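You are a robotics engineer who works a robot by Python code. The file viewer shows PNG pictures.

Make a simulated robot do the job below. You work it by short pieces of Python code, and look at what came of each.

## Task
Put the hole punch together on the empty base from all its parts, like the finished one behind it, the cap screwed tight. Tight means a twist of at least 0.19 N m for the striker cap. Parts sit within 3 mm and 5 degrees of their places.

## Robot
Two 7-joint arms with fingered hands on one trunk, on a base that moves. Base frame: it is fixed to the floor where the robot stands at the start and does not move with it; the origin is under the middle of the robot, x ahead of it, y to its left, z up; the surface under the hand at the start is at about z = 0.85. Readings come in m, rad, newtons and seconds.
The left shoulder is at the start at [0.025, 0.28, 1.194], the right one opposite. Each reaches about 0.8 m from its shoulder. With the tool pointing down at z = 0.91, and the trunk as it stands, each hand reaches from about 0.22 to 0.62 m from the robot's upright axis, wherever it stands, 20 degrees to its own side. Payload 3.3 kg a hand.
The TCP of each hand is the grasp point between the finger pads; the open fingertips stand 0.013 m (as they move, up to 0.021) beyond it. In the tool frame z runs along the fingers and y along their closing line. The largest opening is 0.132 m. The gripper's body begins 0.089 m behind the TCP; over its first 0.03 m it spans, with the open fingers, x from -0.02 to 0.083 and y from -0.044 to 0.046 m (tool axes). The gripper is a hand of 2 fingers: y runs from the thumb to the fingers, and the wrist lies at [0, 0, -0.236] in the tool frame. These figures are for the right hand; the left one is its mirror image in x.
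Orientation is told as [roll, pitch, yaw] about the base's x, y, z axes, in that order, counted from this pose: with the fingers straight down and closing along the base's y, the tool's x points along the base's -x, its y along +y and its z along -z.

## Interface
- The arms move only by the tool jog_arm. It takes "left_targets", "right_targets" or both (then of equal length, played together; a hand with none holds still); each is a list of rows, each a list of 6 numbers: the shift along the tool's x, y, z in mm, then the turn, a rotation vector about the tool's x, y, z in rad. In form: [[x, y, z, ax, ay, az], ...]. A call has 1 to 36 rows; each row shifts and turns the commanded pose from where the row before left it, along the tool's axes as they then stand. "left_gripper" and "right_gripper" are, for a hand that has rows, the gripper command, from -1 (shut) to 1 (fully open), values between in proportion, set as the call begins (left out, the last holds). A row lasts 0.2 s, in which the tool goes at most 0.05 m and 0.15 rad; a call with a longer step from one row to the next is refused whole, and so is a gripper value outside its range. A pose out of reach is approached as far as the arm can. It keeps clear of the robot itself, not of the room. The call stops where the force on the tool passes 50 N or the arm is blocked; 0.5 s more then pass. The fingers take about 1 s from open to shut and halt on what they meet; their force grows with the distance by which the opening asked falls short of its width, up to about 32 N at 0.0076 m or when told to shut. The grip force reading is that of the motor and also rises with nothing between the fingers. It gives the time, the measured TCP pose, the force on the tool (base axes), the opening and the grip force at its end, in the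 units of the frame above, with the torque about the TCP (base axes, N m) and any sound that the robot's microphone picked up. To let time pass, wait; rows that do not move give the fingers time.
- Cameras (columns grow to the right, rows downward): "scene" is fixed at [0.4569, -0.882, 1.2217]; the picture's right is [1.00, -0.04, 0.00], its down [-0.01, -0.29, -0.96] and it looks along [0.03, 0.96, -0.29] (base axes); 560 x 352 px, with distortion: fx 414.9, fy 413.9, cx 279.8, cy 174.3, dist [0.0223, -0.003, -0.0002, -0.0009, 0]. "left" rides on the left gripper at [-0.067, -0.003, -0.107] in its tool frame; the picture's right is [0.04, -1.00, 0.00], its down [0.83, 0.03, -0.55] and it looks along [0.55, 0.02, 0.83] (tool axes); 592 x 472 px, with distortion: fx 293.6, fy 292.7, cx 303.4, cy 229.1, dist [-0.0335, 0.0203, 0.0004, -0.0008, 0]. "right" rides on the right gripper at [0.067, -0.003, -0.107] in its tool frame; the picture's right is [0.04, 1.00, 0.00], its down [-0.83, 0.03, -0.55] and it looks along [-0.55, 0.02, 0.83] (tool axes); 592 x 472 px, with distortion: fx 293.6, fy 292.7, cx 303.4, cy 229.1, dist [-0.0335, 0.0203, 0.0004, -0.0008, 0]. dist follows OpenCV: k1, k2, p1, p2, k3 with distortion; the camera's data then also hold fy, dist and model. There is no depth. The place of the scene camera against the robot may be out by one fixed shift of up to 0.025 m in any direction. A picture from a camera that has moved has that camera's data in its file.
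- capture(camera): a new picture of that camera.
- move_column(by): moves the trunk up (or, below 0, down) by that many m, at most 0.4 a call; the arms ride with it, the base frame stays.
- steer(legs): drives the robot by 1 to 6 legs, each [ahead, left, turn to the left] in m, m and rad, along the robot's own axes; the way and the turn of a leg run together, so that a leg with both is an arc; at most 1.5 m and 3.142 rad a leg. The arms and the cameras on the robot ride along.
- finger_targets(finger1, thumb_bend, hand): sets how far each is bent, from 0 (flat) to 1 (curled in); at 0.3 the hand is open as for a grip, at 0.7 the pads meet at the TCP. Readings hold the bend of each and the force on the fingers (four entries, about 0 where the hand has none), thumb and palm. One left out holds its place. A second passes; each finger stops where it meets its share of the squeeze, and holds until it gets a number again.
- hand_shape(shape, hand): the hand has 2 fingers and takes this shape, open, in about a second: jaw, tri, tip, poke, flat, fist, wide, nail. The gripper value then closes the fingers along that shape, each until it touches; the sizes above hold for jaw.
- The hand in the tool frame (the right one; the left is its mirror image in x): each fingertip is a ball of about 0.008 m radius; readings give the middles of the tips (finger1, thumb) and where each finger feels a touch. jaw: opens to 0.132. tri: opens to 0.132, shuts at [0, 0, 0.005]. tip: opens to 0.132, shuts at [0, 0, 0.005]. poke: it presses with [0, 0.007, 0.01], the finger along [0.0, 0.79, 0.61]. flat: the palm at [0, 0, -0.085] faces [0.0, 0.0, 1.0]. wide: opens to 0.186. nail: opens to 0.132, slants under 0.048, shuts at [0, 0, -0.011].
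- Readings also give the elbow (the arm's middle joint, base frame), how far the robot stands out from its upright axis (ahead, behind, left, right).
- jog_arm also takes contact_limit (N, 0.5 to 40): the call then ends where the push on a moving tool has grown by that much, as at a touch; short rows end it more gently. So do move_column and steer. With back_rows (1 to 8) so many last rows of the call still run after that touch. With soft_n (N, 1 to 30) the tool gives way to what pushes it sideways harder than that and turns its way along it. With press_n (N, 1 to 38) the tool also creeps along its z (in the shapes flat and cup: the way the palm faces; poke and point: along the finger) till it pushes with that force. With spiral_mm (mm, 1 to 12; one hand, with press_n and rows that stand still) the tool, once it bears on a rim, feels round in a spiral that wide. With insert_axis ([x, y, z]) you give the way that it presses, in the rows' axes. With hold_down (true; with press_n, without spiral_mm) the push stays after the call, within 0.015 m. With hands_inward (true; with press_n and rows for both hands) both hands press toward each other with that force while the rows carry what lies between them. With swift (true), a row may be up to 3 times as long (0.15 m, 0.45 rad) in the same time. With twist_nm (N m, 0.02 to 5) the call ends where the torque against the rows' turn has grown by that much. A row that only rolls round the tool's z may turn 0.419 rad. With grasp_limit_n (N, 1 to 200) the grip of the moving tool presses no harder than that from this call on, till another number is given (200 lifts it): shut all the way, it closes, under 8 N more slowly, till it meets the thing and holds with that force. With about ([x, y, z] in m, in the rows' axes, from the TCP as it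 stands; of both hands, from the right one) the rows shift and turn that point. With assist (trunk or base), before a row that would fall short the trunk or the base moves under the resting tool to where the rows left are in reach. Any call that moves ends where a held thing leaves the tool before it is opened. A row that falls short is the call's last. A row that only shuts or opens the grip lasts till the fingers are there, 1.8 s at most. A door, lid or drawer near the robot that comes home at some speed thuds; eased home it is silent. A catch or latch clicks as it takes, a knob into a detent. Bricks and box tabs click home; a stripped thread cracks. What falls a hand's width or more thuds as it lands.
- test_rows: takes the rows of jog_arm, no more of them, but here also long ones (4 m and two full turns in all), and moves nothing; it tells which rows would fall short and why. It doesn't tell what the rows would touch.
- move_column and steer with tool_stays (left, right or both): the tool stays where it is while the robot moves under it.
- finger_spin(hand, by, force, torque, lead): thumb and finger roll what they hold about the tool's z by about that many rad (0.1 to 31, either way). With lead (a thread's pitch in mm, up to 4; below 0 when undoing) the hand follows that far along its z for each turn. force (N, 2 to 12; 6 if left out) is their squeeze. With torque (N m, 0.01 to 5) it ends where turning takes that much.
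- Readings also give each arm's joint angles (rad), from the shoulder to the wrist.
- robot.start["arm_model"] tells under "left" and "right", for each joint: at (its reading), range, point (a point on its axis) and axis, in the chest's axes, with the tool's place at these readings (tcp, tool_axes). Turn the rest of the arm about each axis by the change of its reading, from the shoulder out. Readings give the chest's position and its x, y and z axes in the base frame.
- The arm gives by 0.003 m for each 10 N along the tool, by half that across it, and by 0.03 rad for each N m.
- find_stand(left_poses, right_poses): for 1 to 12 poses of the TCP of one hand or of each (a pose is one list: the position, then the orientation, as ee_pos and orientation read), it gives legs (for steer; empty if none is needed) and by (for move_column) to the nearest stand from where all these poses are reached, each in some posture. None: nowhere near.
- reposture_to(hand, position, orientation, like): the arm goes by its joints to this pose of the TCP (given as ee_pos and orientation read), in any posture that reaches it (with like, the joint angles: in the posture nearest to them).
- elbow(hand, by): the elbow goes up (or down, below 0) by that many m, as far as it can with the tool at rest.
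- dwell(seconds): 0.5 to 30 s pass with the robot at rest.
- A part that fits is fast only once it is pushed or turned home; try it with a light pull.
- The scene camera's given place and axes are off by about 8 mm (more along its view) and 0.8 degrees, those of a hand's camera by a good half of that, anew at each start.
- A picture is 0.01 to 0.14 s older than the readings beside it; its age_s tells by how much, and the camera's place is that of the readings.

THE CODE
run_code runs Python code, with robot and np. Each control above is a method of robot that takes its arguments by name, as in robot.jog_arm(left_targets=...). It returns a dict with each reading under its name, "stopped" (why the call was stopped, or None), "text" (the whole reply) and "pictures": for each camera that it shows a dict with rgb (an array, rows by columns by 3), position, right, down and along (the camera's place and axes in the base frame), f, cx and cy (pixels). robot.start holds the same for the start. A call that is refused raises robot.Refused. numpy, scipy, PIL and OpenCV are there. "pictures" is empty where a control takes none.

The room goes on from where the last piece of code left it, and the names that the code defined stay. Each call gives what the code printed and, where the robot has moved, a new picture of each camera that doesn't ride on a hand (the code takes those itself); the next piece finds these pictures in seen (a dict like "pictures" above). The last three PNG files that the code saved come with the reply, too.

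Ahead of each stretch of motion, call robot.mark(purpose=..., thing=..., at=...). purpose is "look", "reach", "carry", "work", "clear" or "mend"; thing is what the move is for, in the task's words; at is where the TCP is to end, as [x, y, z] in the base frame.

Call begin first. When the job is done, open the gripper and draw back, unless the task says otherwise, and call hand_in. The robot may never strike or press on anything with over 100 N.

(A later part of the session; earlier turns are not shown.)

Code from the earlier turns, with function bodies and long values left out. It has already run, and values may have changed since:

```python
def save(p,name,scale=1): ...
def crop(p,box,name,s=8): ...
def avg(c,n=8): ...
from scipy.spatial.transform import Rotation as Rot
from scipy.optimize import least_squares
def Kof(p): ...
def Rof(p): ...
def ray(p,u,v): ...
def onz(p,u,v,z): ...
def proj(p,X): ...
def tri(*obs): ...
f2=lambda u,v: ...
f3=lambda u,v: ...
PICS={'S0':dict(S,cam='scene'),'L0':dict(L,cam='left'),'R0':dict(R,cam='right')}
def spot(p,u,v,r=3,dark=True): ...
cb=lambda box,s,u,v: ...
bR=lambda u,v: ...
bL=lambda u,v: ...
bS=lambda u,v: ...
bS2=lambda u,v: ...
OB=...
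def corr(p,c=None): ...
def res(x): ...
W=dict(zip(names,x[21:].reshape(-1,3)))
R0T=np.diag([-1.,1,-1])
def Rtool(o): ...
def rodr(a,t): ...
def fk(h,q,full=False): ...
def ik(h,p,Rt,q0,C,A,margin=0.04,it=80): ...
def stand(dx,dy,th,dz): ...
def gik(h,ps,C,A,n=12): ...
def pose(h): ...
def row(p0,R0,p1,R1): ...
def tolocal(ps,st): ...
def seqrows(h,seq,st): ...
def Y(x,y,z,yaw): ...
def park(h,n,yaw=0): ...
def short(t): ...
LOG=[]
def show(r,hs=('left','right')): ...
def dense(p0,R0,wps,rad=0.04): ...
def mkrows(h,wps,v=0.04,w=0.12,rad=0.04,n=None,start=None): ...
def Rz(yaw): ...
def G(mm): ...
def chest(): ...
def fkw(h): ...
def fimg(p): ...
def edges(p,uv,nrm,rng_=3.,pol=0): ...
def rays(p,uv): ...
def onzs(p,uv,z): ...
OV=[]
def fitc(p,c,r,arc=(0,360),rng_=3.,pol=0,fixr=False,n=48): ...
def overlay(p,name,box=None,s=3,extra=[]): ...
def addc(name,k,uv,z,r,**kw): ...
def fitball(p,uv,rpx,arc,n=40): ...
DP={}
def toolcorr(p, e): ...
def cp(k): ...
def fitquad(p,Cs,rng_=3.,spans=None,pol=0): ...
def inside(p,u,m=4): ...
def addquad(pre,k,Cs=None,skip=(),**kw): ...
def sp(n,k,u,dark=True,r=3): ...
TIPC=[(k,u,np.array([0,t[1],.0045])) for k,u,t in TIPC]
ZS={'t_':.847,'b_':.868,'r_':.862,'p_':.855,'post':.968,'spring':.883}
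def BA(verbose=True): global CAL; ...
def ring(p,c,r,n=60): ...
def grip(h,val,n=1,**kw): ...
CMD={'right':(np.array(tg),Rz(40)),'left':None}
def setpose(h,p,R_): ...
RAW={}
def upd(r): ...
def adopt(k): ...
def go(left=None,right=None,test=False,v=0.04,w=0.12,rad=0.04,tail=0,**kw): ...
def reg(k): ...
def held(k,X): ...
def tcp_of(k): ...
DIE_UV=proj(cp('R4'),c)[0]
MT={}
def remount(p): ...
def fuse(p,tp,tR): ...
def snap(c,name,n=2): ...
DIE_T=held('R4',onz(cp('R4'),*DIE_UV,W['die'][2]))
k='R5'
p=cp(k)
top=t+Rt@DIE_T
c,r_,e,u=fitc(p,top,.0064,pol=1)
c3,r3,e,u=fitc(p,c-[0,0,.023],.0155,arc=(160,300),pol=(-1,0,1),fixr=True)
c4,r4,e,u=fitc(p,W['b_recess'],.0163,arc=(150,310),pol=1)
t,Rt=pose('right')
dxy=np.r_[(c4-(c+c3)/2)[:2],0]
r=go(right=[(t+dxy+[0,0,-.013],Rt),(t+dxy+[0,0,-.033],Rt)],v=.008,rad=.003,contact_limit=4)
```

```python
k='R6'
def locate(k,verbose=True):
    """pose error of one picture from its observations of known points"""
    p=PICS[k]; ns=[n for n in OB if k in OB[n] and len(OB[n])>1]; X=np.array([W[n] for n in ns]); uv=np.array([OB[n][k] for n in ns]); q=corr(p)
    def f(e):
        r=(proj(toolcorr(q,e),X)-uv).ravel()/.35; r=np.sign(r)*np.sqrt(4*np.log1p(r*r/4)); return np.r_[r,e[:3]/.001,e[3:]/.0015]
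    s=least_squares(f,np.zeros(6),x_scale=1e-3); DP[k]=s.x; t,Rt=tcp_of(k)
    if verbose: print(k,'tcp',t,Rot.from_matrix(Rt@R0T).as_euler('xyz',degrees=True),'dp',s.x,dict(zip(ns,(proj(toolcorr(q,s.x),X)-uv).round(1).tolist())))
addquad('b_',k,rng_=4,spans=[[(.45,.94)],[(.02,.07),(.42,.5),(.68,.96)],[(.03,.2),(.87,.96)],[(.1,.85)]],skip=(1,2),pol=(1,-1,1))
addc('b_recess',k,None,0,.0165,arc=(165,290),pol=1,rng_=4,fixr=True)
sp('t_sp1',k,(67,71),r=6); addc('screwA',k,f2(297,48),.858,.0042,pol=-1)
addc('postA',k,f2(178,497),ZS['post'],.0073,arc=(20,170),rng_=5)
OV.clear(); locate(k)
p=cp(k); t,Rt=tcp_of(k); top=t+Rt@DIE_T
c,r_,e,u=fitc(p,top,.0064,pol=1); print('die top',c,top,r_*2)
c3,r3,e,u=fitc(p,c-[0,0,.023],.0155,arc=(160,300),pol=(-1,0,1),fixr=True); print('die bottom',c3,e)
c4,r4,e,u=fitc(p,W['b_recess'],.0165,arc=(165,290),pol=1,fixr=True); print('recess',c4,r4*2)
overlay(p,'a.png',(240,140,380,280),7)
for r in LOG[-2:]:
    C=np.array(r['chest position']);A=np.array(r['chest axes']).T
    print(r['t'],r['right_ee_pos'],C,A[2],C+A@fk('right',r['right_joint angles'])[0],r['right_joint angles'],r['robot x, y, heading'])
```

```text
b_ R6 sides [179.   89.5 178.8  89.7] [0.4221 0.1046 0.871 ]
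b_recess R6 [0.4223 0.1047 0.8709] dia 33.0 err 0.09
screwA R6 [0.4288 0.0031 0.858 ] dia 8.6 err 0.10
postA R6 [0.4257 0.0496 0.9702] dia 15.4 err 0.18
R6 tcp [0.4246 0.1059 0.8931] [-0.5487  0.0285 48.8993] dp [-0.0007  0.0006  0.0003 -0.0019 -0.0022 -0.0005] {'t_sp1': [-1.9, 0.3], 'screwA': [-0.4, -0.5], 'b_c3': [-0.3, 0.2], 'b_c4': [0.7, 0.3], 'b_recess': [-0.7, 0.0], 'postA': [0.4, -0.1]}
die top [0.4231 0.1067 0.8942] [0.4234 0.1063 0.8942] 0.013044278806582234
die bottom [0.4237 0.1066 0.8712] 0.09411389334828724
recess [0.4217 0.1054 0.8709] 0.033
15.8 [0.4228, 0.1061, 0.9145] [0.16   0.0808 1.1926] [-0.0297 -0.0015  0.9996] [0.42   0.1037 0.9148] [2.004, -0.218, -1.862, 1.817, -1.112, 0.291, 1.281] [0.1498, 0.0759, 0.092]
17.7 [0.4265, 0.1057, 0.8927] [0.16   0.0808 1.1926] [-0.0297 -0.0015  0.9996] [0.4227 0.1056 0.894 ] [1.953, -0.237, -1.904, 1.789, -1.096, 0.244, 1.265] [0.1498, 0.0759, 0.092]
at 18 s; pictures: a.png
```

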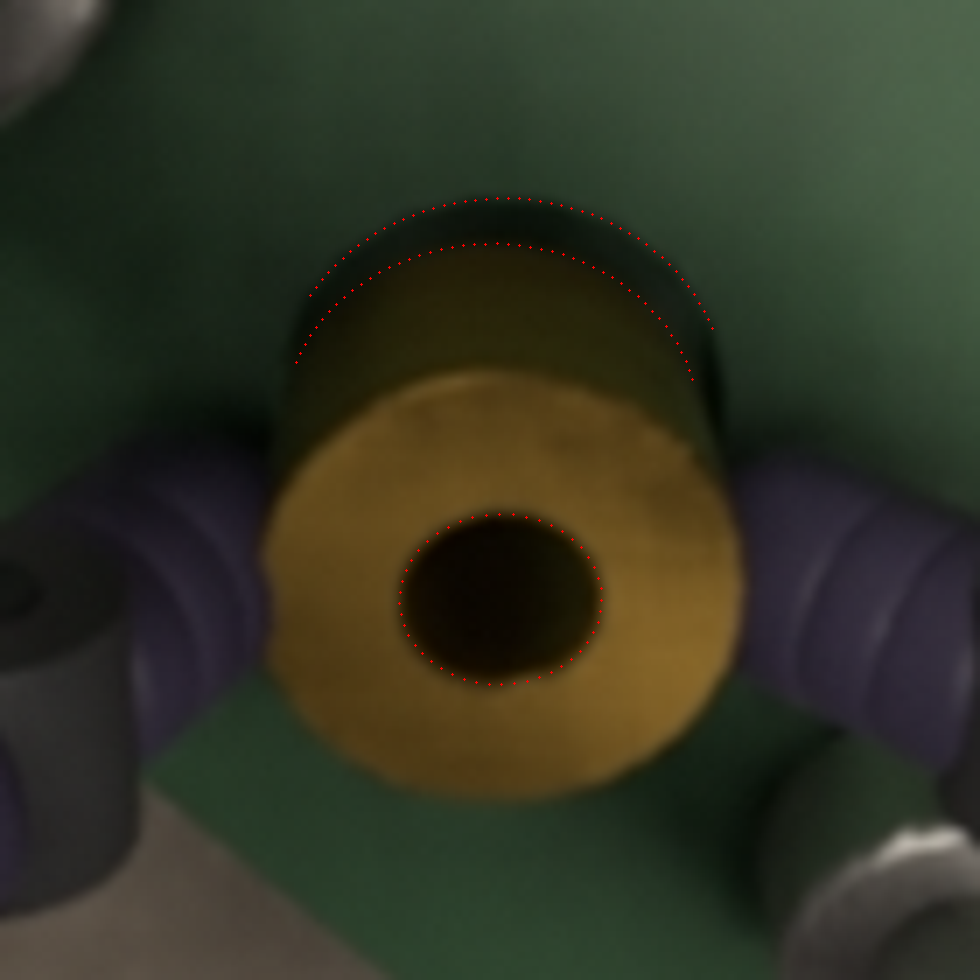

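```python
adopt('R6'); t,Rt=pose('right'); dxy=np.r_[(c4-c3)[:2],0]
robot.mark(purpose='mend',thing='die',at=[.4226,.1047,.8835])
r=go(right=[(t+dxy+[0,0,.0005],Rt)],v=.004)
k='R7'; snap('right',k); DP[k]=np.zeros(6)
def diecheck(k):
    p=cp(k); t,Rt=tcp_of(k); top=t+Rt@DIE_T
    c,r_,e,u=fitc(p,top,.0064,pol=1); print('die top',c,top,r_*2)
    c3,r3,e,u=fitc(p,c-[0,0,.023],.0155,arc=(160,300),pol=(-1,0,1),fixr=True,rng_=2); print('die bottom',c3,e)
    c4,r4,e,u=fitc(p,W['b_recess'],.0165,arc=(165,290),pol=(0,1,0),fixr=True); print('recess',c4,r4*2)
    overlay(p,'a.png',(240,140,380,280),7); return c,c3,c4
c,c3,c4=diecheck(k)
```

```text
t=18.2 stopped=None
 right p=[0.423, 0.1052, 0.8942] o=[-0.29, -0.06, 48.99] F=[-0.2, 0.4, -1.1] M=[0.0, -0.01, 0.0] open=0.0269 ff=17.3
 right_touch: [[-0.0006, 0.0156, 0.0044], [-0.0001, -0.014, 0.0034]]
 right joints allow a turn about the tool's z of: [1.745, -0.873]
die top [0.4214 0.1058 0.8951] [0.4217 0.1054 0.8951] 0.012809668706238352
die bottom [0.4215 0.1055 0.8721] 0.14753105622544782
recess [0.4219 0.1051 0.8709] 0.033
at 18 s; pictures: scene, a.png
```

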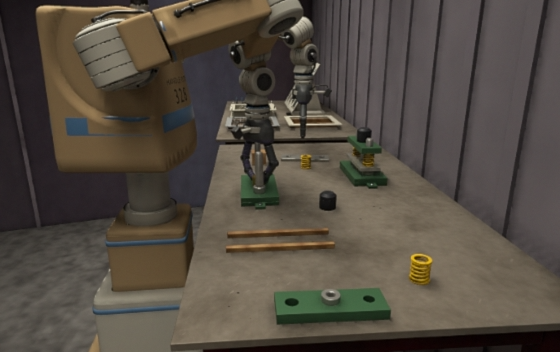

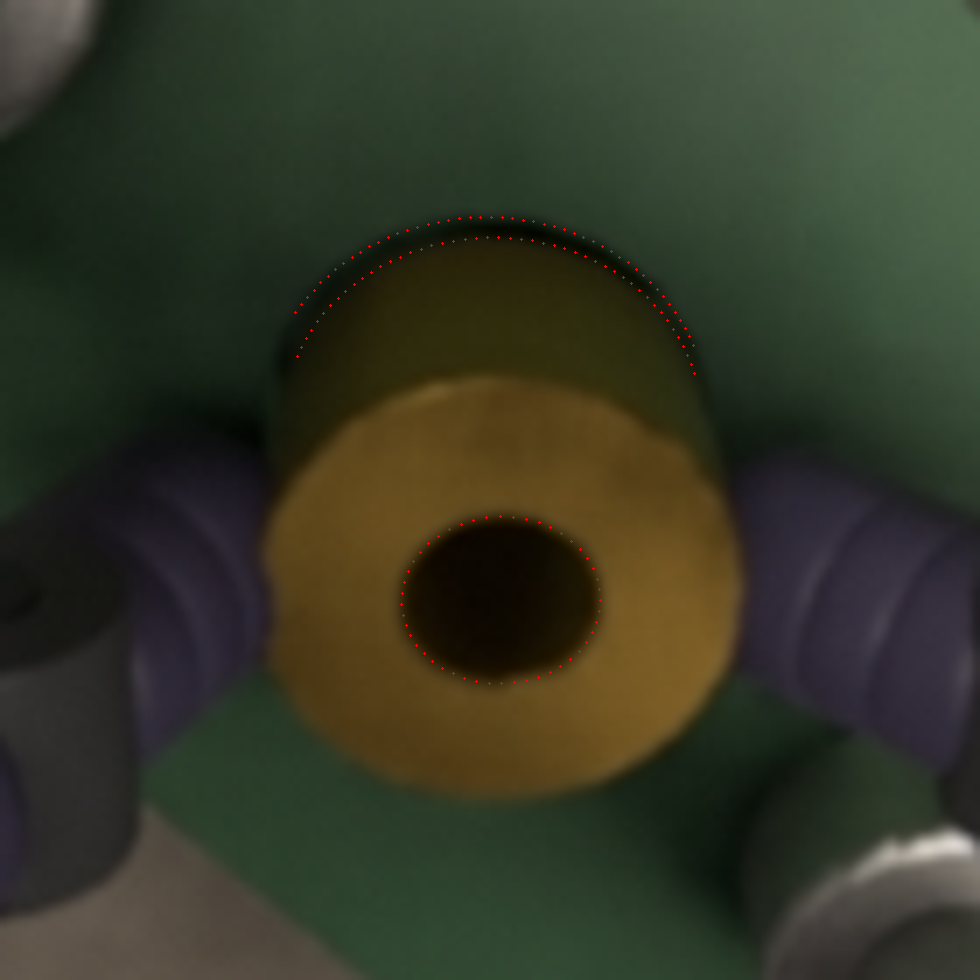

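```python
adopt('R7'); t,Rt=pose('right')
robot.mark(purpose='carry',thing='die',at=[.423,.105,.8835])
r=go(right=[(t+[.0002,-.0003,-.0125],Rt)],v=.003,contact_limit=4)
print(r['right_finger forces'],r.get('right_touch'))
save(snap('right','R8'),'a.png',2)
```

```text
t=19.9 stopped=stopped in row 6 (right hand): the force on the tool changed by as much as was asked; the commanded pose now lies on the row's line, as far along as the tool got
 right p=[0.4223, 0.1043, 0.8855] o=[-0.4, 0.06, 48.87] F=[0.0, 0.6, -1.7] M=[0.02, -0.02, -0.02] open=0.0269 ff=17.9
 right_touch: [[-0.0007, 0.0157, 0.0048], [-0.0005, -0.0143, 0.0041]]
 right joints allow a turn about the tool's z of: [1.745, -0.698]
 stopped in row 6 (right hand): the force on the tool changed by as much as was asked; the commanded pose now lies on the row's line, as far along as the tool got
[16.5, 0.0, 0.0, 0.0, 16.9, 0.0] [[-0.0007, 0.0157, 0.0048], [-0.0005, -0.0143, 0.0041]]
at 20 s; pictures: scene, a.png
```

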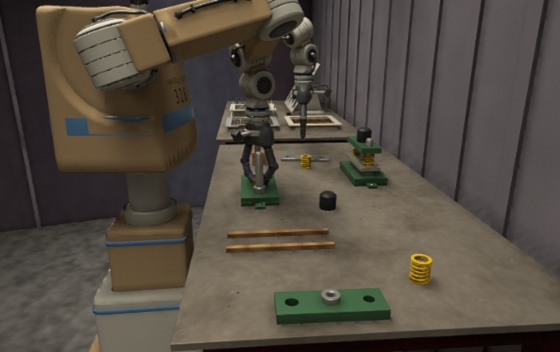

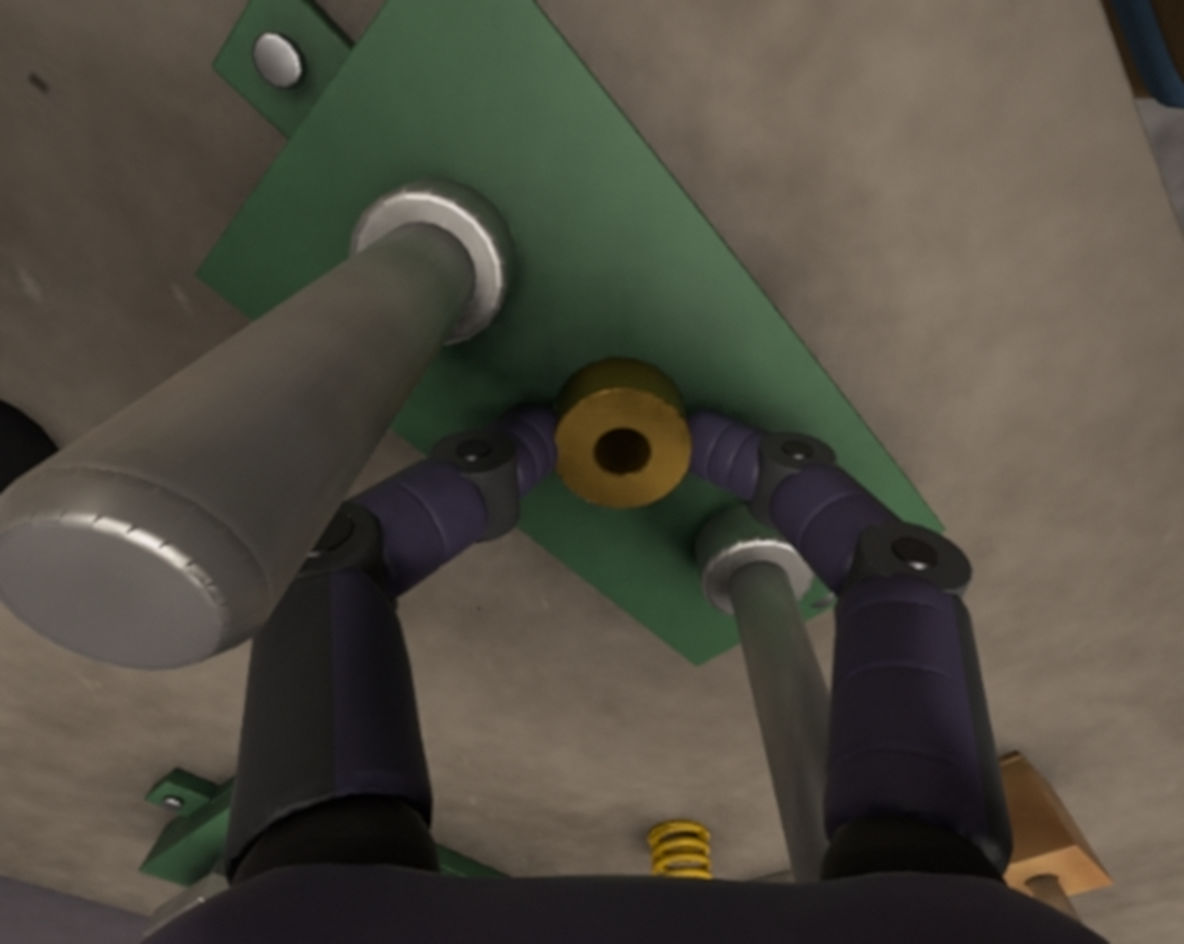

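```python
robot.mark(purpose='clear',thing='die',at=[.4223,.1043,.8855])
r=grip('right',G(54))
k='R9'; snap('right',k)
addquad('b_',k,rng_=4,spans=[[(.5,.94)],[(.02,.06),(.42,.48),(.68,.96)],[(.03,.15)],[(.15,.85)]],skip=(1,2,4),pol=(1,-1,1))
sp('t_sp1',k,(38,84),r=6); addc('screwA',k,f2(278,60),.858,.0042,pol=-1)
addc('b_recess',k,None,0,.0165,arc=(165,290),pol=(0,1,0),rng_=3,fixr=True)
OB['b_recess'].pop(k,None)
OV.clear(); locate(k)
p=cp(k)
for z in (.883,.884,.885,.886):
    c,r_,e,u=fitc(p,[*W['b_recess'][:2],z],.0064,pol=1); c2,r2,e,u=fitc(p,c,.0155,pol=(-1,0,1),arc=(-50,130)); print(z,c-W['b_recess'],r_*2,r2*2)
overlay(p,'a.png',(200,130,420,300),6)
```

```text
t=21.4 stopped=None
 right p=[0.422, 0.1042, 0.8859] o=[-0.29, 0.06, 48.87] F=[0.0, 0.8, 1.8] M=[0.06, 0.04, 0.04] open=0.0601 ff=0.0
 left_mean force: [0.27, 0.08, 0.03]
 right_mean force: [0.31, 0.05, 0.61]
 right_touch: [[0.0001, 0.0414, 0.014], None]
 right joints allow a turn about the tool's z of: [1.745, -0.698]
 tips [[-0.0006, 0.0413, 0.0049], [-0.0003, -0.0361, 0.0048]] [2.2, 0.0, 0.1, 0.1, 0.0, 0.0]
b_ R9 sides [180.1  89.8 179.   90. ] [0.4208 0.1054 0.871 ]
screwA R9 [0.4276 0.0035 0.858 ] dia 8.6 err 0.07
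b_recess R9 [0.4211 0.1053 0.8709] dia 33.0 err 0.11
R9 tcp [0.4223 0.1043 0.8865] [-0.2896  0.1329 48.9718] dp [ 0.0007 -0.0003  0.0006 -0.0012 -0.0006  0.0006] {'t_sp1': [-0.4, 0.6], 'screwA': [1.2, -0.2], 'b_c3': [-0.1, -0.2]}
0.883 [ 0.0003 -0.0002  0.0121] 0.012787728888303956 0.03184682735556091
0.884 [-0.     -0.0007  0.0131] 0.012678400018407856 0.031574598997829786
0.885 [-0.0004 -0.0011  0.0141] 0.012569020865865081 0.031302267861207926
0.886 [-0.0008 -0.0016  0.0151] 0.012459647737202297 0.03102965133437941
at 21 s; pictures: scene, a.png
```

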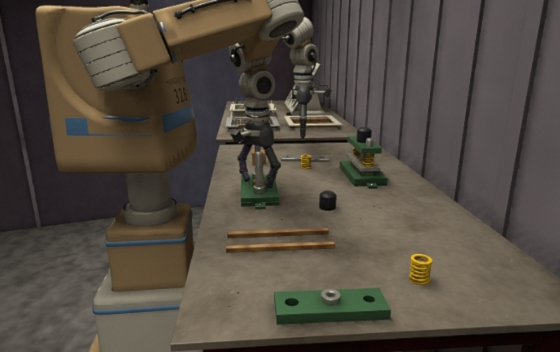

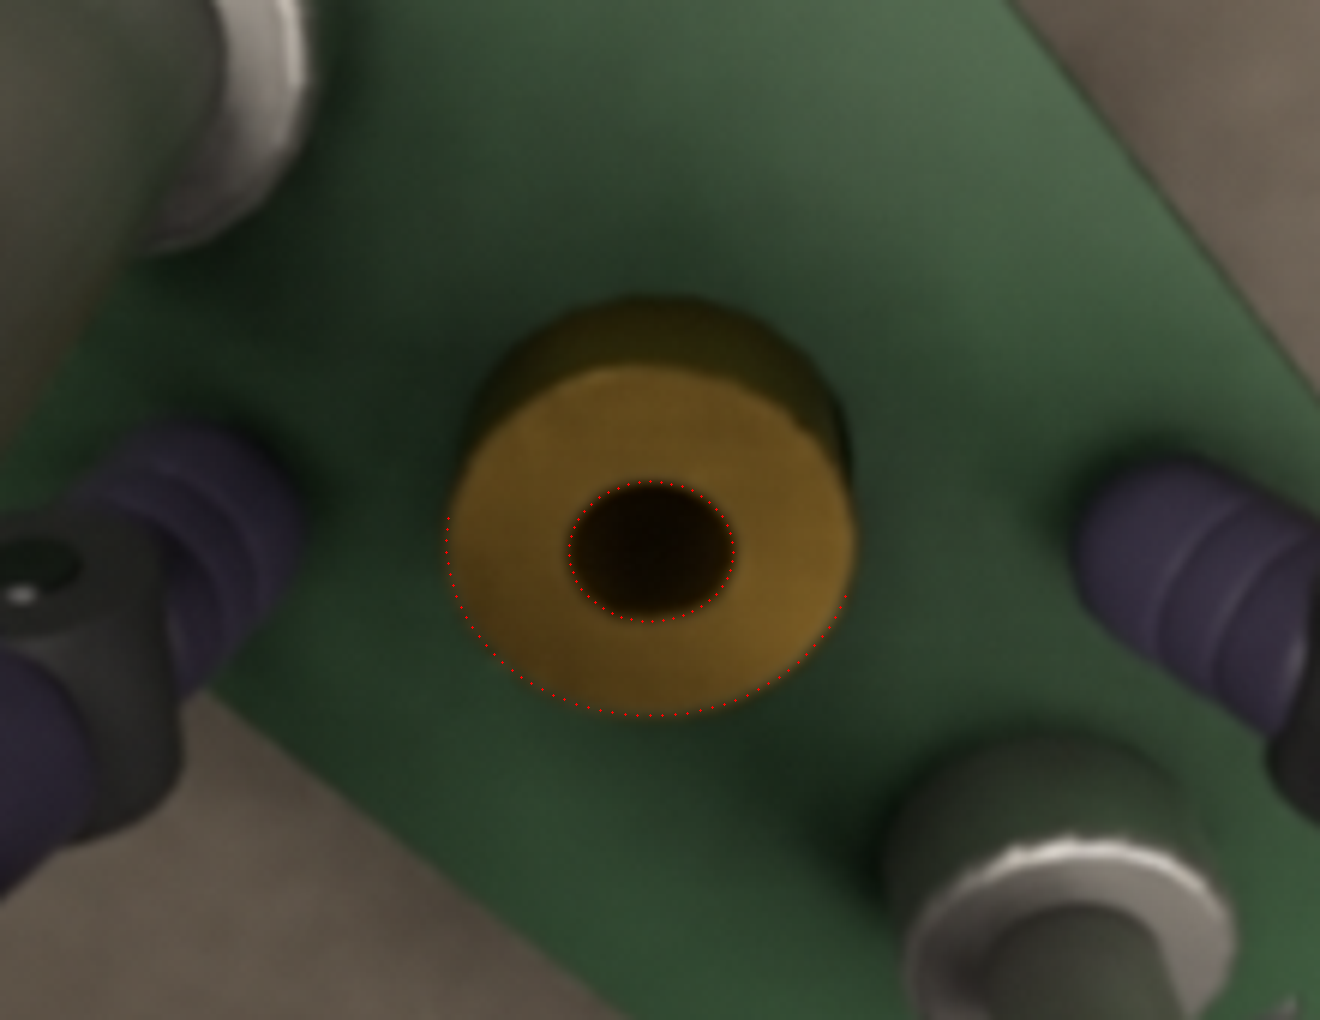

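```python
adopt('R9')
k='L4'; snap('left',k)
for n,r_ in (('p_big',.01),('p_mid',.0065),('p_small',.0085)): addc(n,k,None,0,r_,rng_=5)
addc('spring2',k,None,0,.016,pol=(-1,-1,2),arc=(150,390),rng_=5); OV.clear()
locate(k); adopt(k)
dv=W['p_big']-W['p_small']; PY=np.rad2deg(np.arctan2(dv[1],dv[0])); pc=W['p_mid']-0.0006*dv/np.linalg.norm(dv); print(PY,pc,np.linalg.norm(dv))
t,Rt=pose('right'); s1=W['spring1']
robot.mark(purpose='reach',thing='steel plate',at=[pc[0],pc[1],.864])
r=go(right=[([t[0],t[1],1.025],49),([.50,0,1.025],49),([s1[0],s1[1],.99],49),([s1[0],s1[1],.93],49)],left=[([pc[0],pc[1],.875],PY)],rad=[.025,.08,.04],left_gripper=G(68))
if r:
    save(snap('left','L5'),'a.png',2); save(snap('right','R10'),'b.png',2)
```

```text
p_big L4 [0.6177 0.422  0.8585] dia 20.3 err 0.05
p_mid L4 [0.5626 0.4277 0.8586] dia 13.2 err 0.07
p_small L4 [0.5076 0.4335 0.8586] dia 16.9 err 0.05
spring2 L4 [0.558  0.3296 0.8864] dia 32.2 err 0.04
L4 tcp [0.5582 0.4343 0.9452] [-0.1603 -0.2332 -5.7699] dp [ 0.0012  0.0008 -0.001   0.0003 -0.0001  0.0004] {'p_big': [-0.0, 0.0], 'p_mid': [-0.0, -0.0], 'p_small': [0.0, 0.0], 'spring2': [-0.1, -0.1]}
-5.91109779241746 [0.5636 0.4286 0.8586] 0.11008457808097556
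t=26.6 stopped=None
 left p=[0.5636, 0.4251, 0.876] o=[-0.06, -0.23, -5.79] F=[-1.0, 0.5, -0.1] M=[0.03, -0.01, 0.0] open=0.0679 ff=0.0
 right p=[0.6876, -0.3123, 0.9284] o=[0.0, 0.17, 48.82] F=[0.2, 0.1, -0.1] M=[-0.01, -0.01, 0.0] open=0.0547 ff=0.1
 left joints allow a turn about the tool's z of: [0.698, -5.411]
 right joints allow a turn about the tool's z of: [3.665, -2.618]
at 27 s; pictures: scene, a.png, b.png
```

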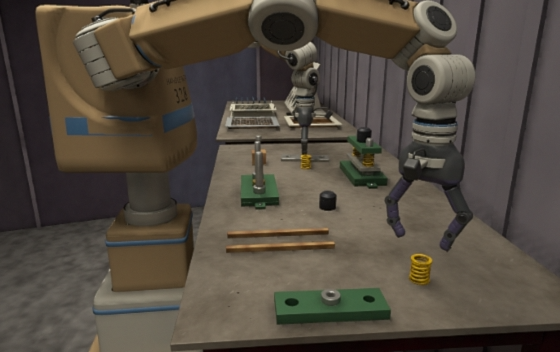

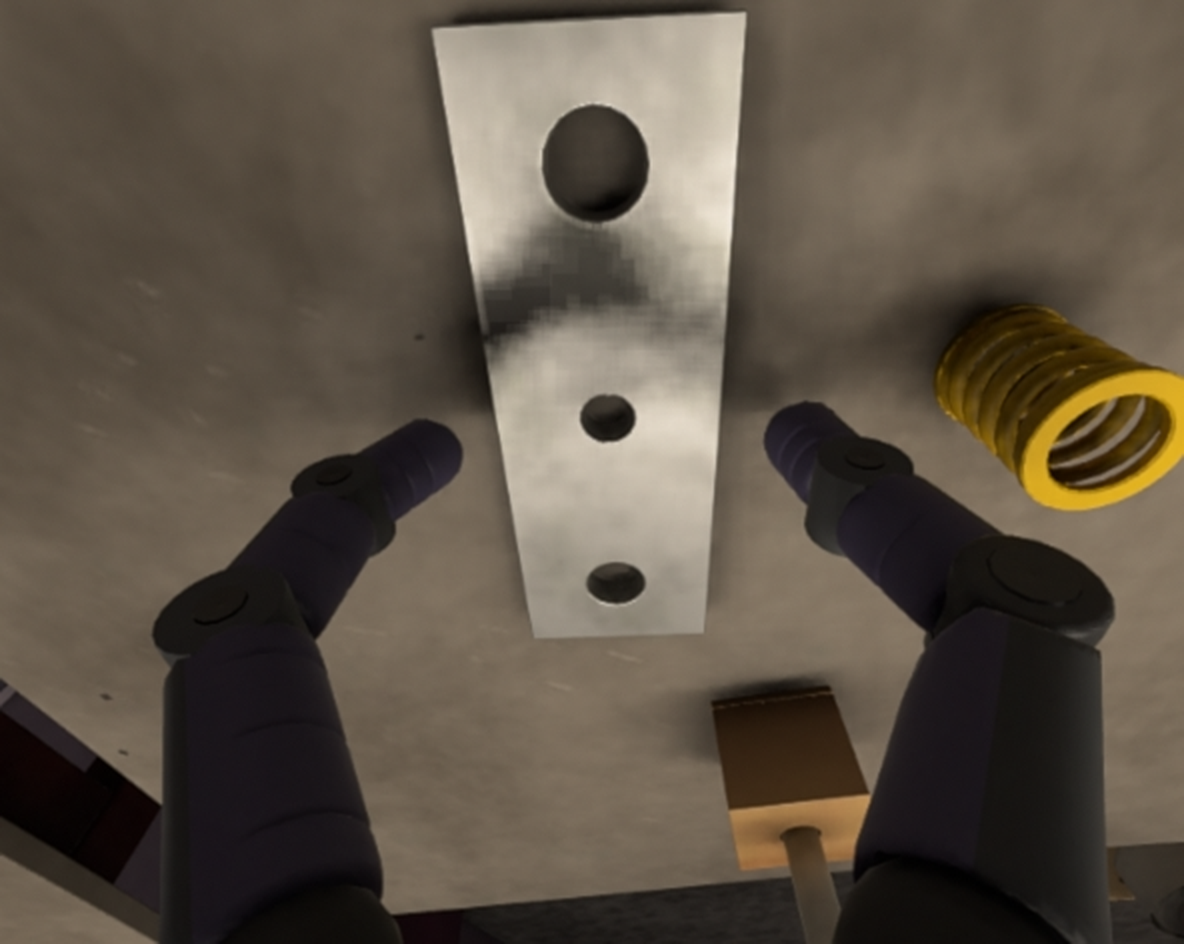

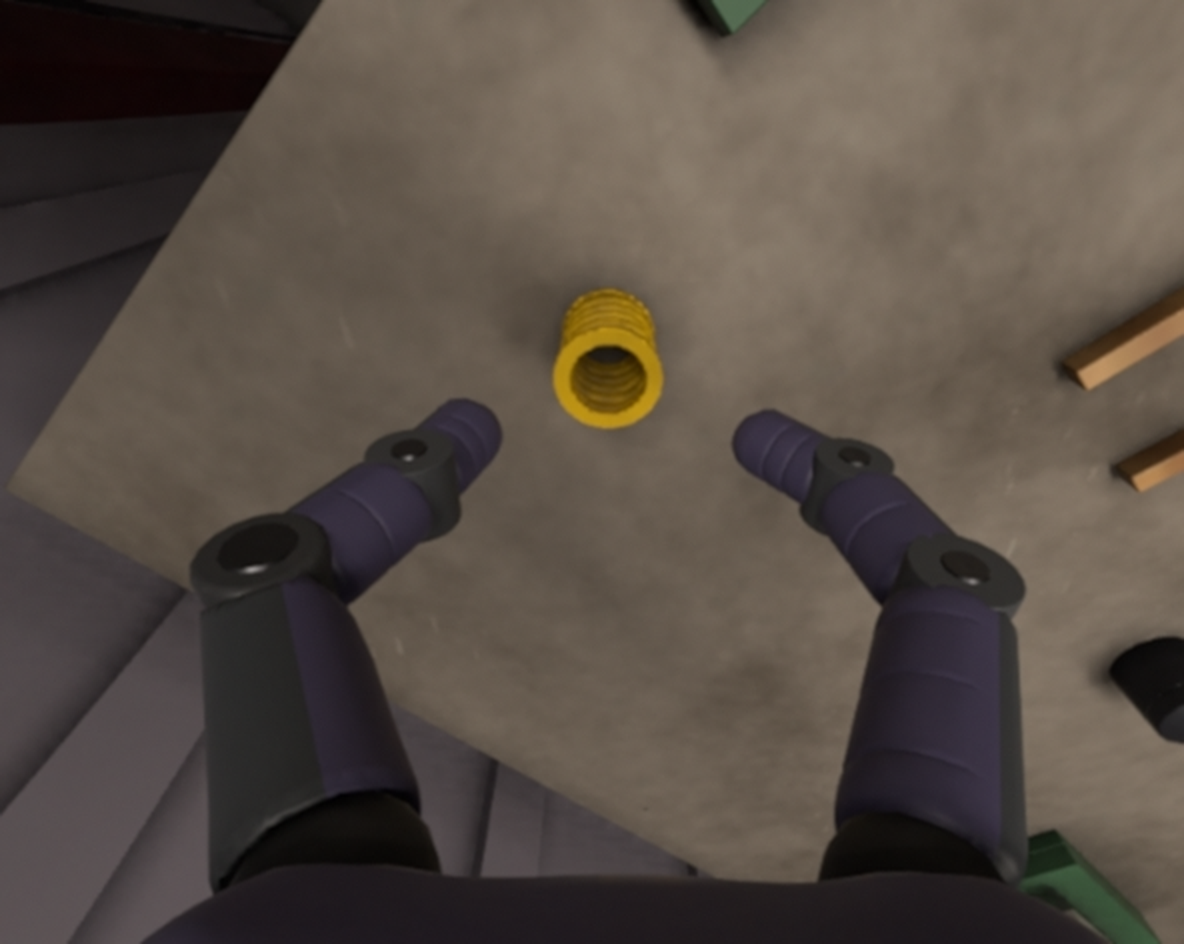

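```python
k='L5'
for n,u,r_ in (('p_big',(595,162),.01),('p_mid',(608,418),.0065),('p_small',(615,583),.0085)): addc(n,k,f2(*u),ZS['p_'],r_,rng_=4,pol=1)
addc('spring2',k,f2(1108,440),ZS['spring'],.016,pol=(-1,-1,2),arc=(60,260),rng_=5); sp('t_sp8',k,(419,337),r=4)
addquad('p_',k,pol=-1,rng_=5)
addc('spring1','R10',f2(608,378),ZS['spring'],.016,pol=(-1,-1,2),arc=(-50,140),rng_=4)
for uv,arc,i in [((428,454),(-50,120),0),((800,438),(60,220),1)]:
    u,ang=fitball(PICS[k],f2(*uv),17.5,arc); TIPC.append((k,u,np.array([0,PICS[k]['tips'][i][1],.0047])))
OV.clear(); BA(); adopt(k); adopt('R10')
dv=W['p_big']-W['p_small']; PY=np.rad2deg(np.arctan2(dv[1],dv[0])); pc=W['p_mid']-0.0006*dv/np.linalg.norm(dv); print(PY,pc,np.linalg.norm(dv),pose('left')[0],held(k,W['p_mid']))
```

```text
p_big L5 [0.6187 0.4201 0.8586] dia 20.5 err 0.10
p_mid L5 [0.5633 0.4259 0.8586] dia 13.3 err 0.06
p_small L5 [0.508  0.4316 0.8586] dia 17.0 err 0.08
spring2 L5 [0.5584 0.327  0.8864] dia 32.5 err 0.09
p_ L5 sides [157.5  54.  157.5  54.1] [0.5632 0.4259 0.8586]
spring1 R10 [ 0.69   -0.3116  0.8864] dia 31.5 err 0.04
scene [ 0.0008  0.0141 -0.0049 -0.0116 -0.0158 -0.0013] +- [0.0019 0.0014 0.0017 0.0014 0.0019 0.0026]
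left [-0.0006 -0.0031  0.0001  0.0028 -0.0004  0.0048] +- [0.0004 0.0004 0.0006 0.0018 0.0018 0.0016]
right [-0.001  -0.     -0.0083  0.01   -0.0031  0.0022] +- [0.0004 0.0004 0.0007 0.0015 0.0015 0.0015]
{'t_': np.float64(0.8494), 'b_': np.float64(0.871), 'r_': np.float64(0.8653), 'p_': np.float64(0.8587), 'post': np.float64(0.9707), 'spring': np.float64(0.8868)} sd z 0.0007 rms 0.49
S0 rms 0.23 None []
L0 rms 0.21 [ 0.0002  0.0002 -0.     -0.0002 -0.0002 -0.001 ] []
R0 rms 0.21 [ 0.0005 -0.0006  0.0007 -0.0002  0.     -0.0003] [('screwA', [-0.2, 1.1])]
R1 rms 0.25 [-0.0003  0.0004  0.0001 -0.0003  0.0002  0.0001] [('screwA', [0.0, 1.0])]
R2 rms 0.15 [-0.0005  0.0007 -0.0004  0.0004  0.0009 -0.0003] []
L2 rms 0.15 [-0.0009 -0.001  -0.0004 -0.0012  0.0004  0.0003] []
R3 rms 0.06 [ 0.0002 -0.0002 -0.0004  0.0004 -0.0004 -0.0006] []
L3 rms 0.06 [ 0.0001 -0.0002  0.0002 -0.0001  0.0002 -0.0007] []
R4 rms 0.04 [-0.0002 -0.0002  0.0009 -0.0003  0.0001  0.0004] []
R5 rms 0.14 [ 0.0001 -0.0014 -0.0001  0.0013  0.0017  0.0004] []
R6 rms 0.19 [-0.0007  0.0002  0.0002 -0.0014 -0.0012 -0.    ] []
R9 rms 0.08 [ 0.0006 -0.0005  0.     -0.0005 -0.0003  0.0001] []
L4 rms 0.02 [ 0.0009 -0.0002 -0.0005  0.0001 -0.0002  0.0004] []
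L5 rms 0.06 [-0.0001  0.0017 -0.0006  0.0009 -0.0005  0.0001] []
R10 rms 0.05 [ 0.0001  0.0012  0.0005  0.0002 -0.      0.    ] []
('tip', 'R3', np.float64(-0.036)) [ 1.0127 -0.4796]
('tip', 'R3', np.float64(0.036)) [-0.9817  0.4414]
('tip', 'L3', np.float64(0.048)) [-1.4706  0.6527]
('tip', 'L3', np.float64(-0.049)) [ 1.262  -0.5325]
('tip', 'L5', np.float64(0.041)) [0.7529 0.094 ]
('tip', 'L5', np.float64(-0.043)) [-0.1594  0.0402]
-5.925233470294912 [0.5631 0.4275 0.8588] 0.10998863736224453 [0.5632 0.4271 0.8764] [-0.0004  0.0005  0.0176]
at 27 s; pictures: none, as the robot has not moved
```

```python
robot.mark(purpose='reach',thing='steel plate',at=[pc[0],pc[1],.863])
r=go(left=[([pc[0],pc[1],.860],PY)],v=.005,contact_limit=3)
print(r['left_finger forces'],r.get('left_touch'),r['left_fingertips'])
r=grip('left',-1,grasp_limit_n=28,press_n=3)
CMD['left']=None; upd(r)
save(snap('left','L6'),'a.png',2)
crop(snap('scene','S1'),(270,110,350,180),'b.png',12)
```

```text
t=28.3 stopped=stopped in row 6 (left hand): the force on the tool changed by as much as was asked; the commanded pose now lies on the row's line, as far along as the tool got
 left p=[0.5638, 0.427, 0.8647] o=[0.23, 0.0, -5.84] F=[-0.2, 0.6, 0.4] M=[-0.01, 0.0, -0.04] open=0.0682 ff=0.0
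 left joints allow a turn about the tool's z of: [0.698, -5.585]
 stopped in row 6 (left hand): the force on the tool changed by as much as was asked; the commanded pose now lies on the row's line, as far along as the tool got
[0.1, 0.0, 0.0, 0.0, 0.1, 0.0] None [[0.0, 0.041, 0.0049], [-0.0006, -0.043, 0.0056]]
t=29.8 stopped=None
 left p=[0.5644, 0.4263, 0.8642] o=[0.34, 0.0, -5.84] F=[0.0, -0.4, 2.6] M=[0.01, 0.0, -0.01] open=0.0487 ff=27.9
 left_touch: [[0.0, 0.0282, 0.0048], [0.0009, -0.0266, 0.0052]]
 left joints allow a turn about the tool's z of: [0.698, -5.585]
 tips [[-0.001, 0.0318, 0.0051], [-0.0002, -0.0309, 0.0037]] [27.2, 0.1, 0.0, 0.1, 27.4, 0.1]
at 30 s; pictures: scene, a.png, b.png
```

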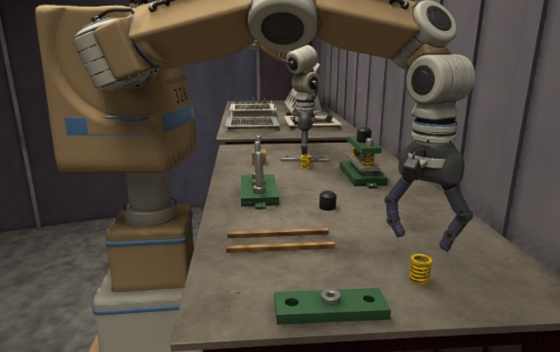

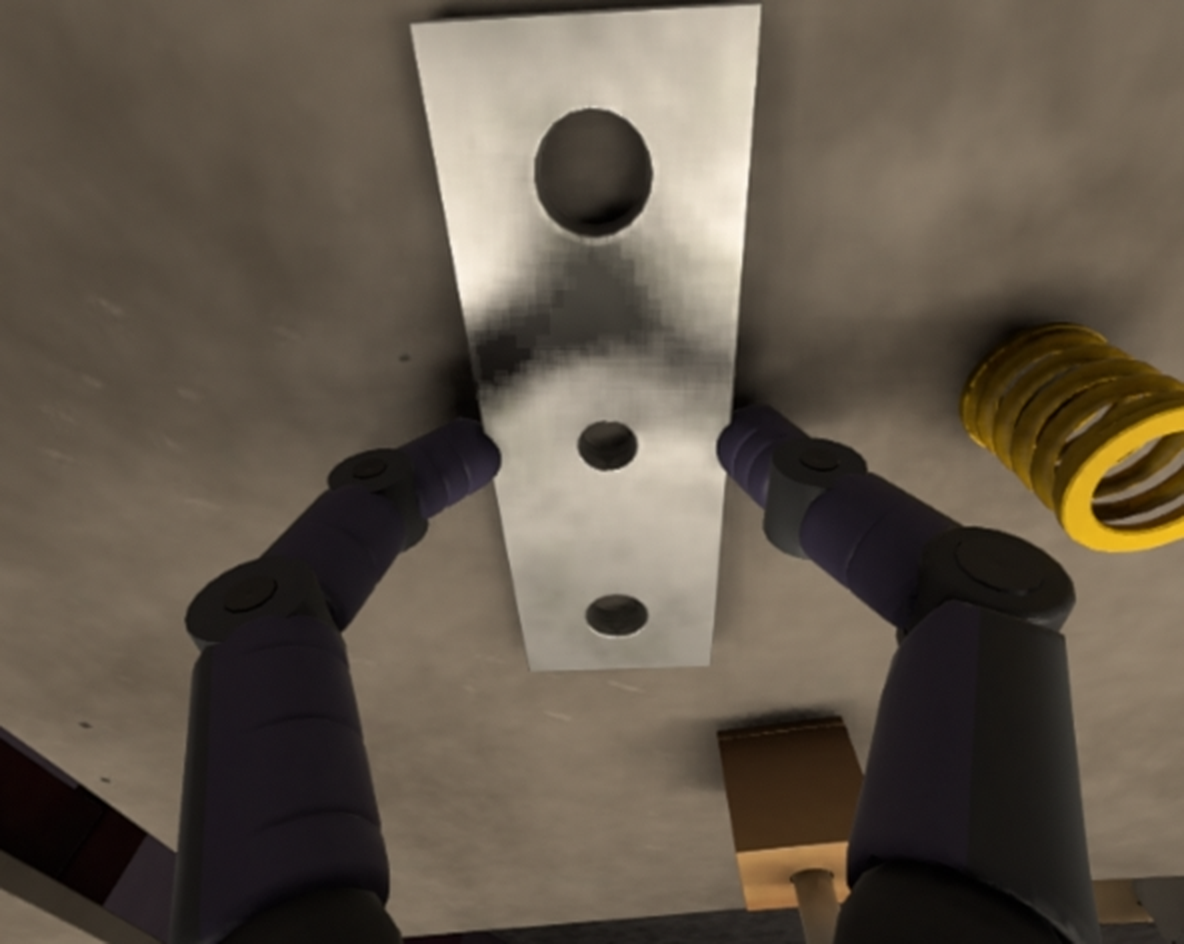

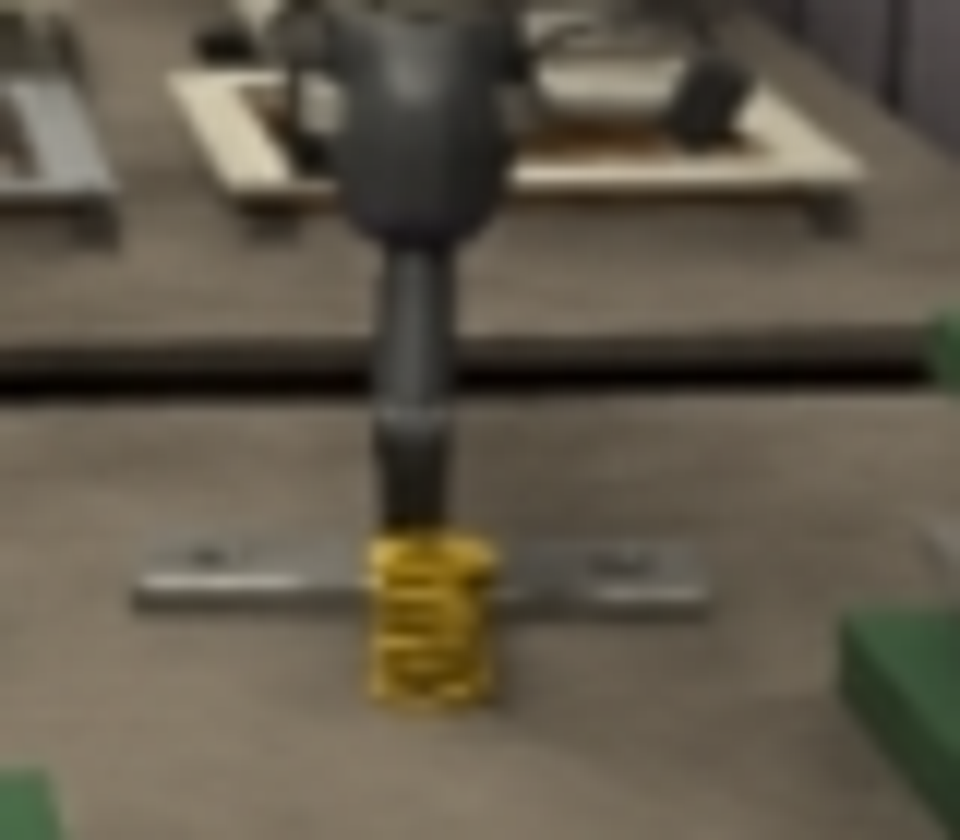

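```python
k='L6'
pp={}
for n,u,r_ in (('p_big',(593,172),.01),('p_mid',(608,445),.0065),('p_small',(617,615),.0085)):
    p=cp(k); c,rr,e,uv=fitc(p,onz(p,*f2(*u),ZS['p_']),r_,pol=1); pp[n]=held(k,c); print(n,c,rr*2,e,pp[n],uv)
OV.clear()
t,Rt=pose('left')
robot.mark(purpose='carry',thing='steel plate',at=[.422,.105,.90])
r=go(left=[([t[0],t[1],.905],PY)],v=.008)
print(r['left_finger forces'],r.get('left_touch'),r['left_fingertips'])
save(snap('left','L7'),'a.png',2)
crop(snap('scene','S1'),(270,110,350,180),'b.png',12)
```

```text
p_big [0.6191 0.4213 0.8587] 0.02028863165880392 0.07410122532661181 [-0.0553  0.0005  0.0052] [296.1581  87.6836]
p_mid [0.5644 0.427  0.8587] 0.013177317356550885 0.08390437306850076 [-0.0003  0.0005  0.0052] [303.3465 222.6487]
p_small [0.5097 0.4326 0.8587] 0.01672802941175181 0.1256393726554406 [0.0547 0.0005 0.0052] [307.9663 307.3858]
t=32.0 stopped=None
 left p=[0.5653, 0.4275, 0.9035] o=[-0.29, 0.0, -5.79] F=[0.2, 0.2, -5.9] M=[-0.01, -0.01, 0.03] open=0.0483 ff=27.3
 left_touch: [[-0.0008, 0.0282, 0.0044], [0.0002, -0.0264, 0.0042]]
 left joints allow a turn about the tool's z of: [0.698, -5.411]
[26.0, 0.0, 0.1, 0.0, 25.9, 0.0] [[-0.0008, 0.0282, 0.0044], [0.0002, -0.0264, 0.0042]] [[0.0002, 0.034, 0.0051], [-0.0002, -0.0309, 0.0037]]
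at 32 s; pictures: scene, a.png, b.png
```

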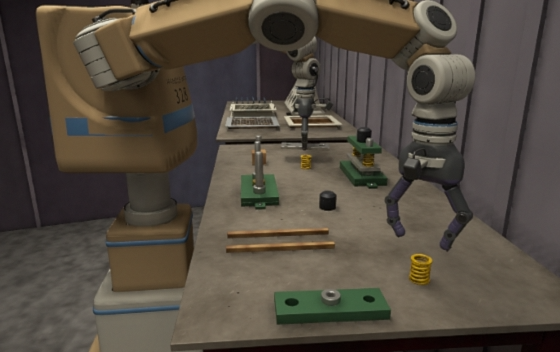

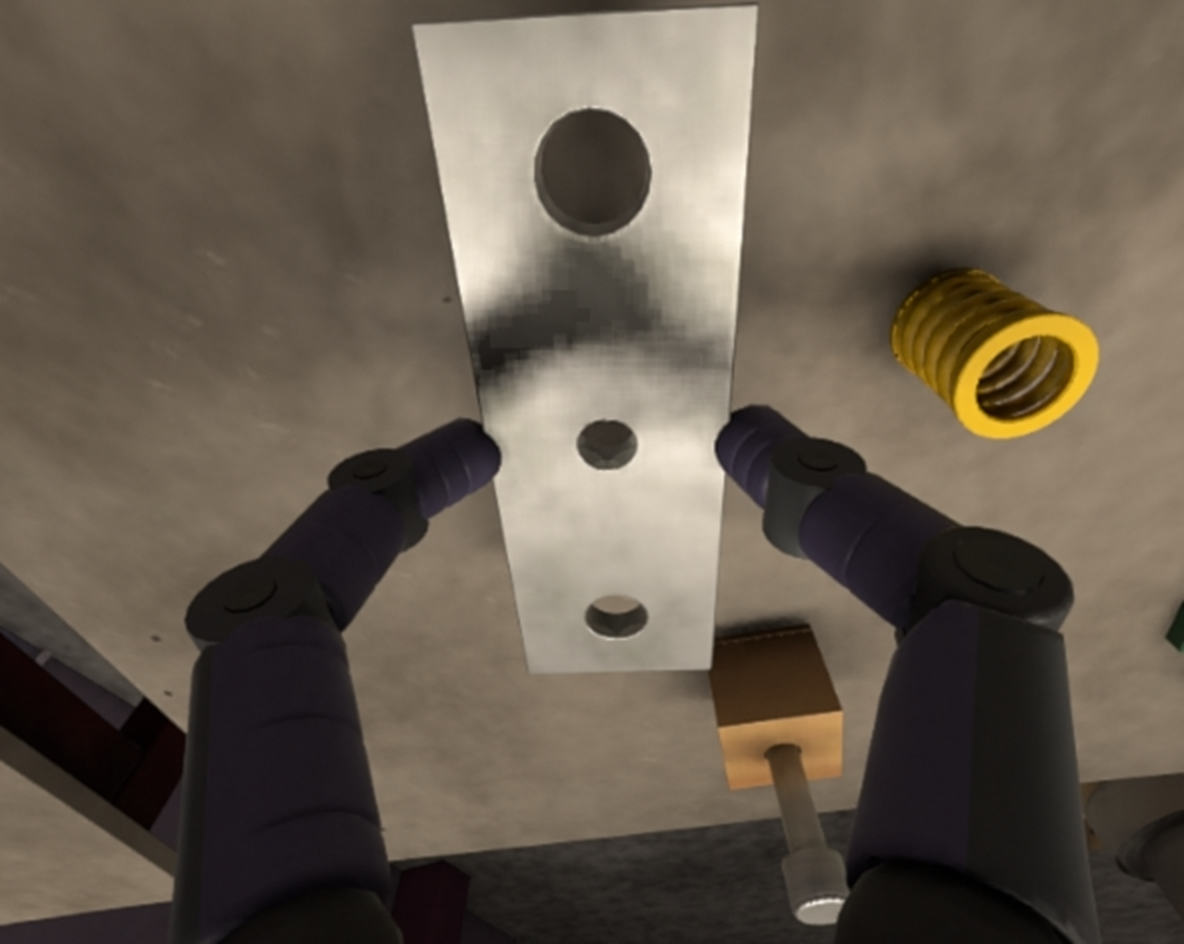

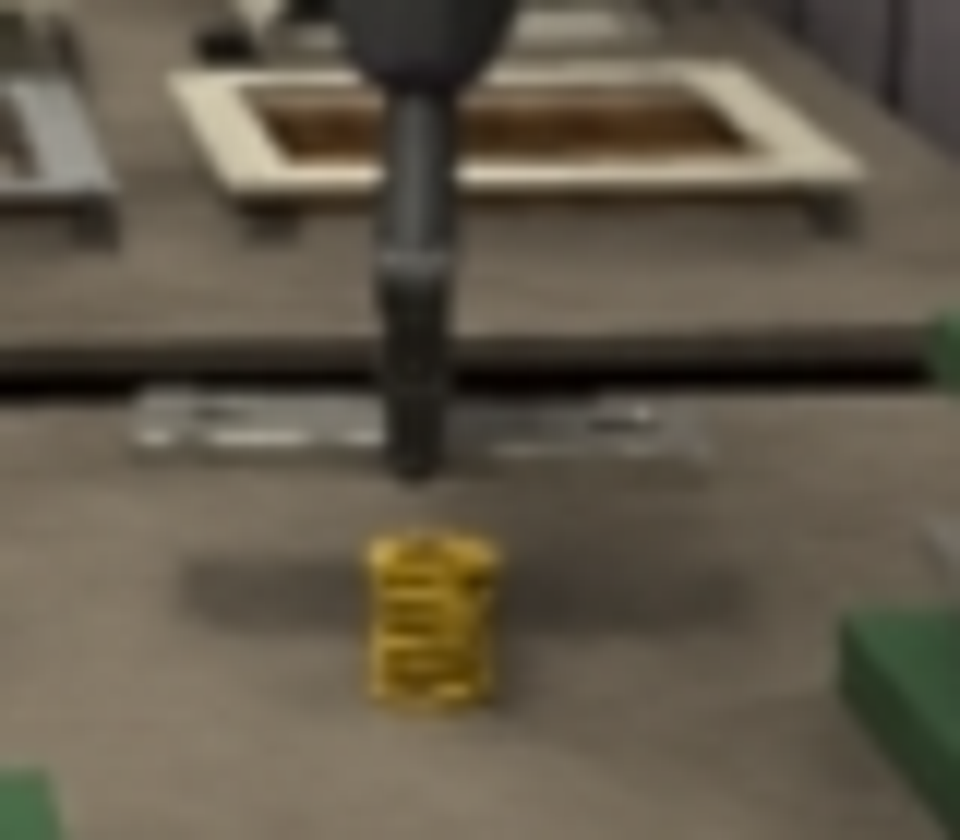

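```python
mid=(W['postA']+W['postB'])/2; dv=W['postA']-W['postB']; BY=np.rad2deg(np.arctan2(dv[1],dv[0])); print(mid,BY,np.linalg.norm(dv))
t,Rt=pose('left')
r=go(left=[([t[0]-.005,t[1]-.01,1.015],PY-8),([mid[0],mid[1],1.02],BY),([mid[0],mid[1],.994],BY)],v=.032,w=.11,rad=[.06,.025])
if r:
    print(r['left_finger forces'],r['left_joint angles'])
    save(snap('left','L8'),'a.png',2)
    crop(snap('scene','S2'),(220,90,310,215),'b.png',8)
```

```text
[0.4215 0.1046 0.9707] -86.41129461287169 0.10984455723706353
t=35.6 stopped=stopped in row 16 (left hand): the held thing left the tool; the commanded pose is now the measured one
 left p=[0.4414, 0.1568, 1.0198] o=[-0.29, 0.06, -74.89] F=[0.2, -0.5, 0.3] M=[-0.05, 0.02, 0.0] open=0.0057 ff=0.1
 left joints allow a turn about the tool's z of: [0.524, -5.585]
 heard: thud
 stopped in row 16 (left hand): the held thing left the tool; the commanded pose is now the measured one
[0.0, 0.0, 0.1, 0.0, 0.1, 0.0] [2.311, 0.01, -1.841, 1.909, -1.066, 0.586, -2.588]
at 36 s; pictures: scene, a.png, b.png
```

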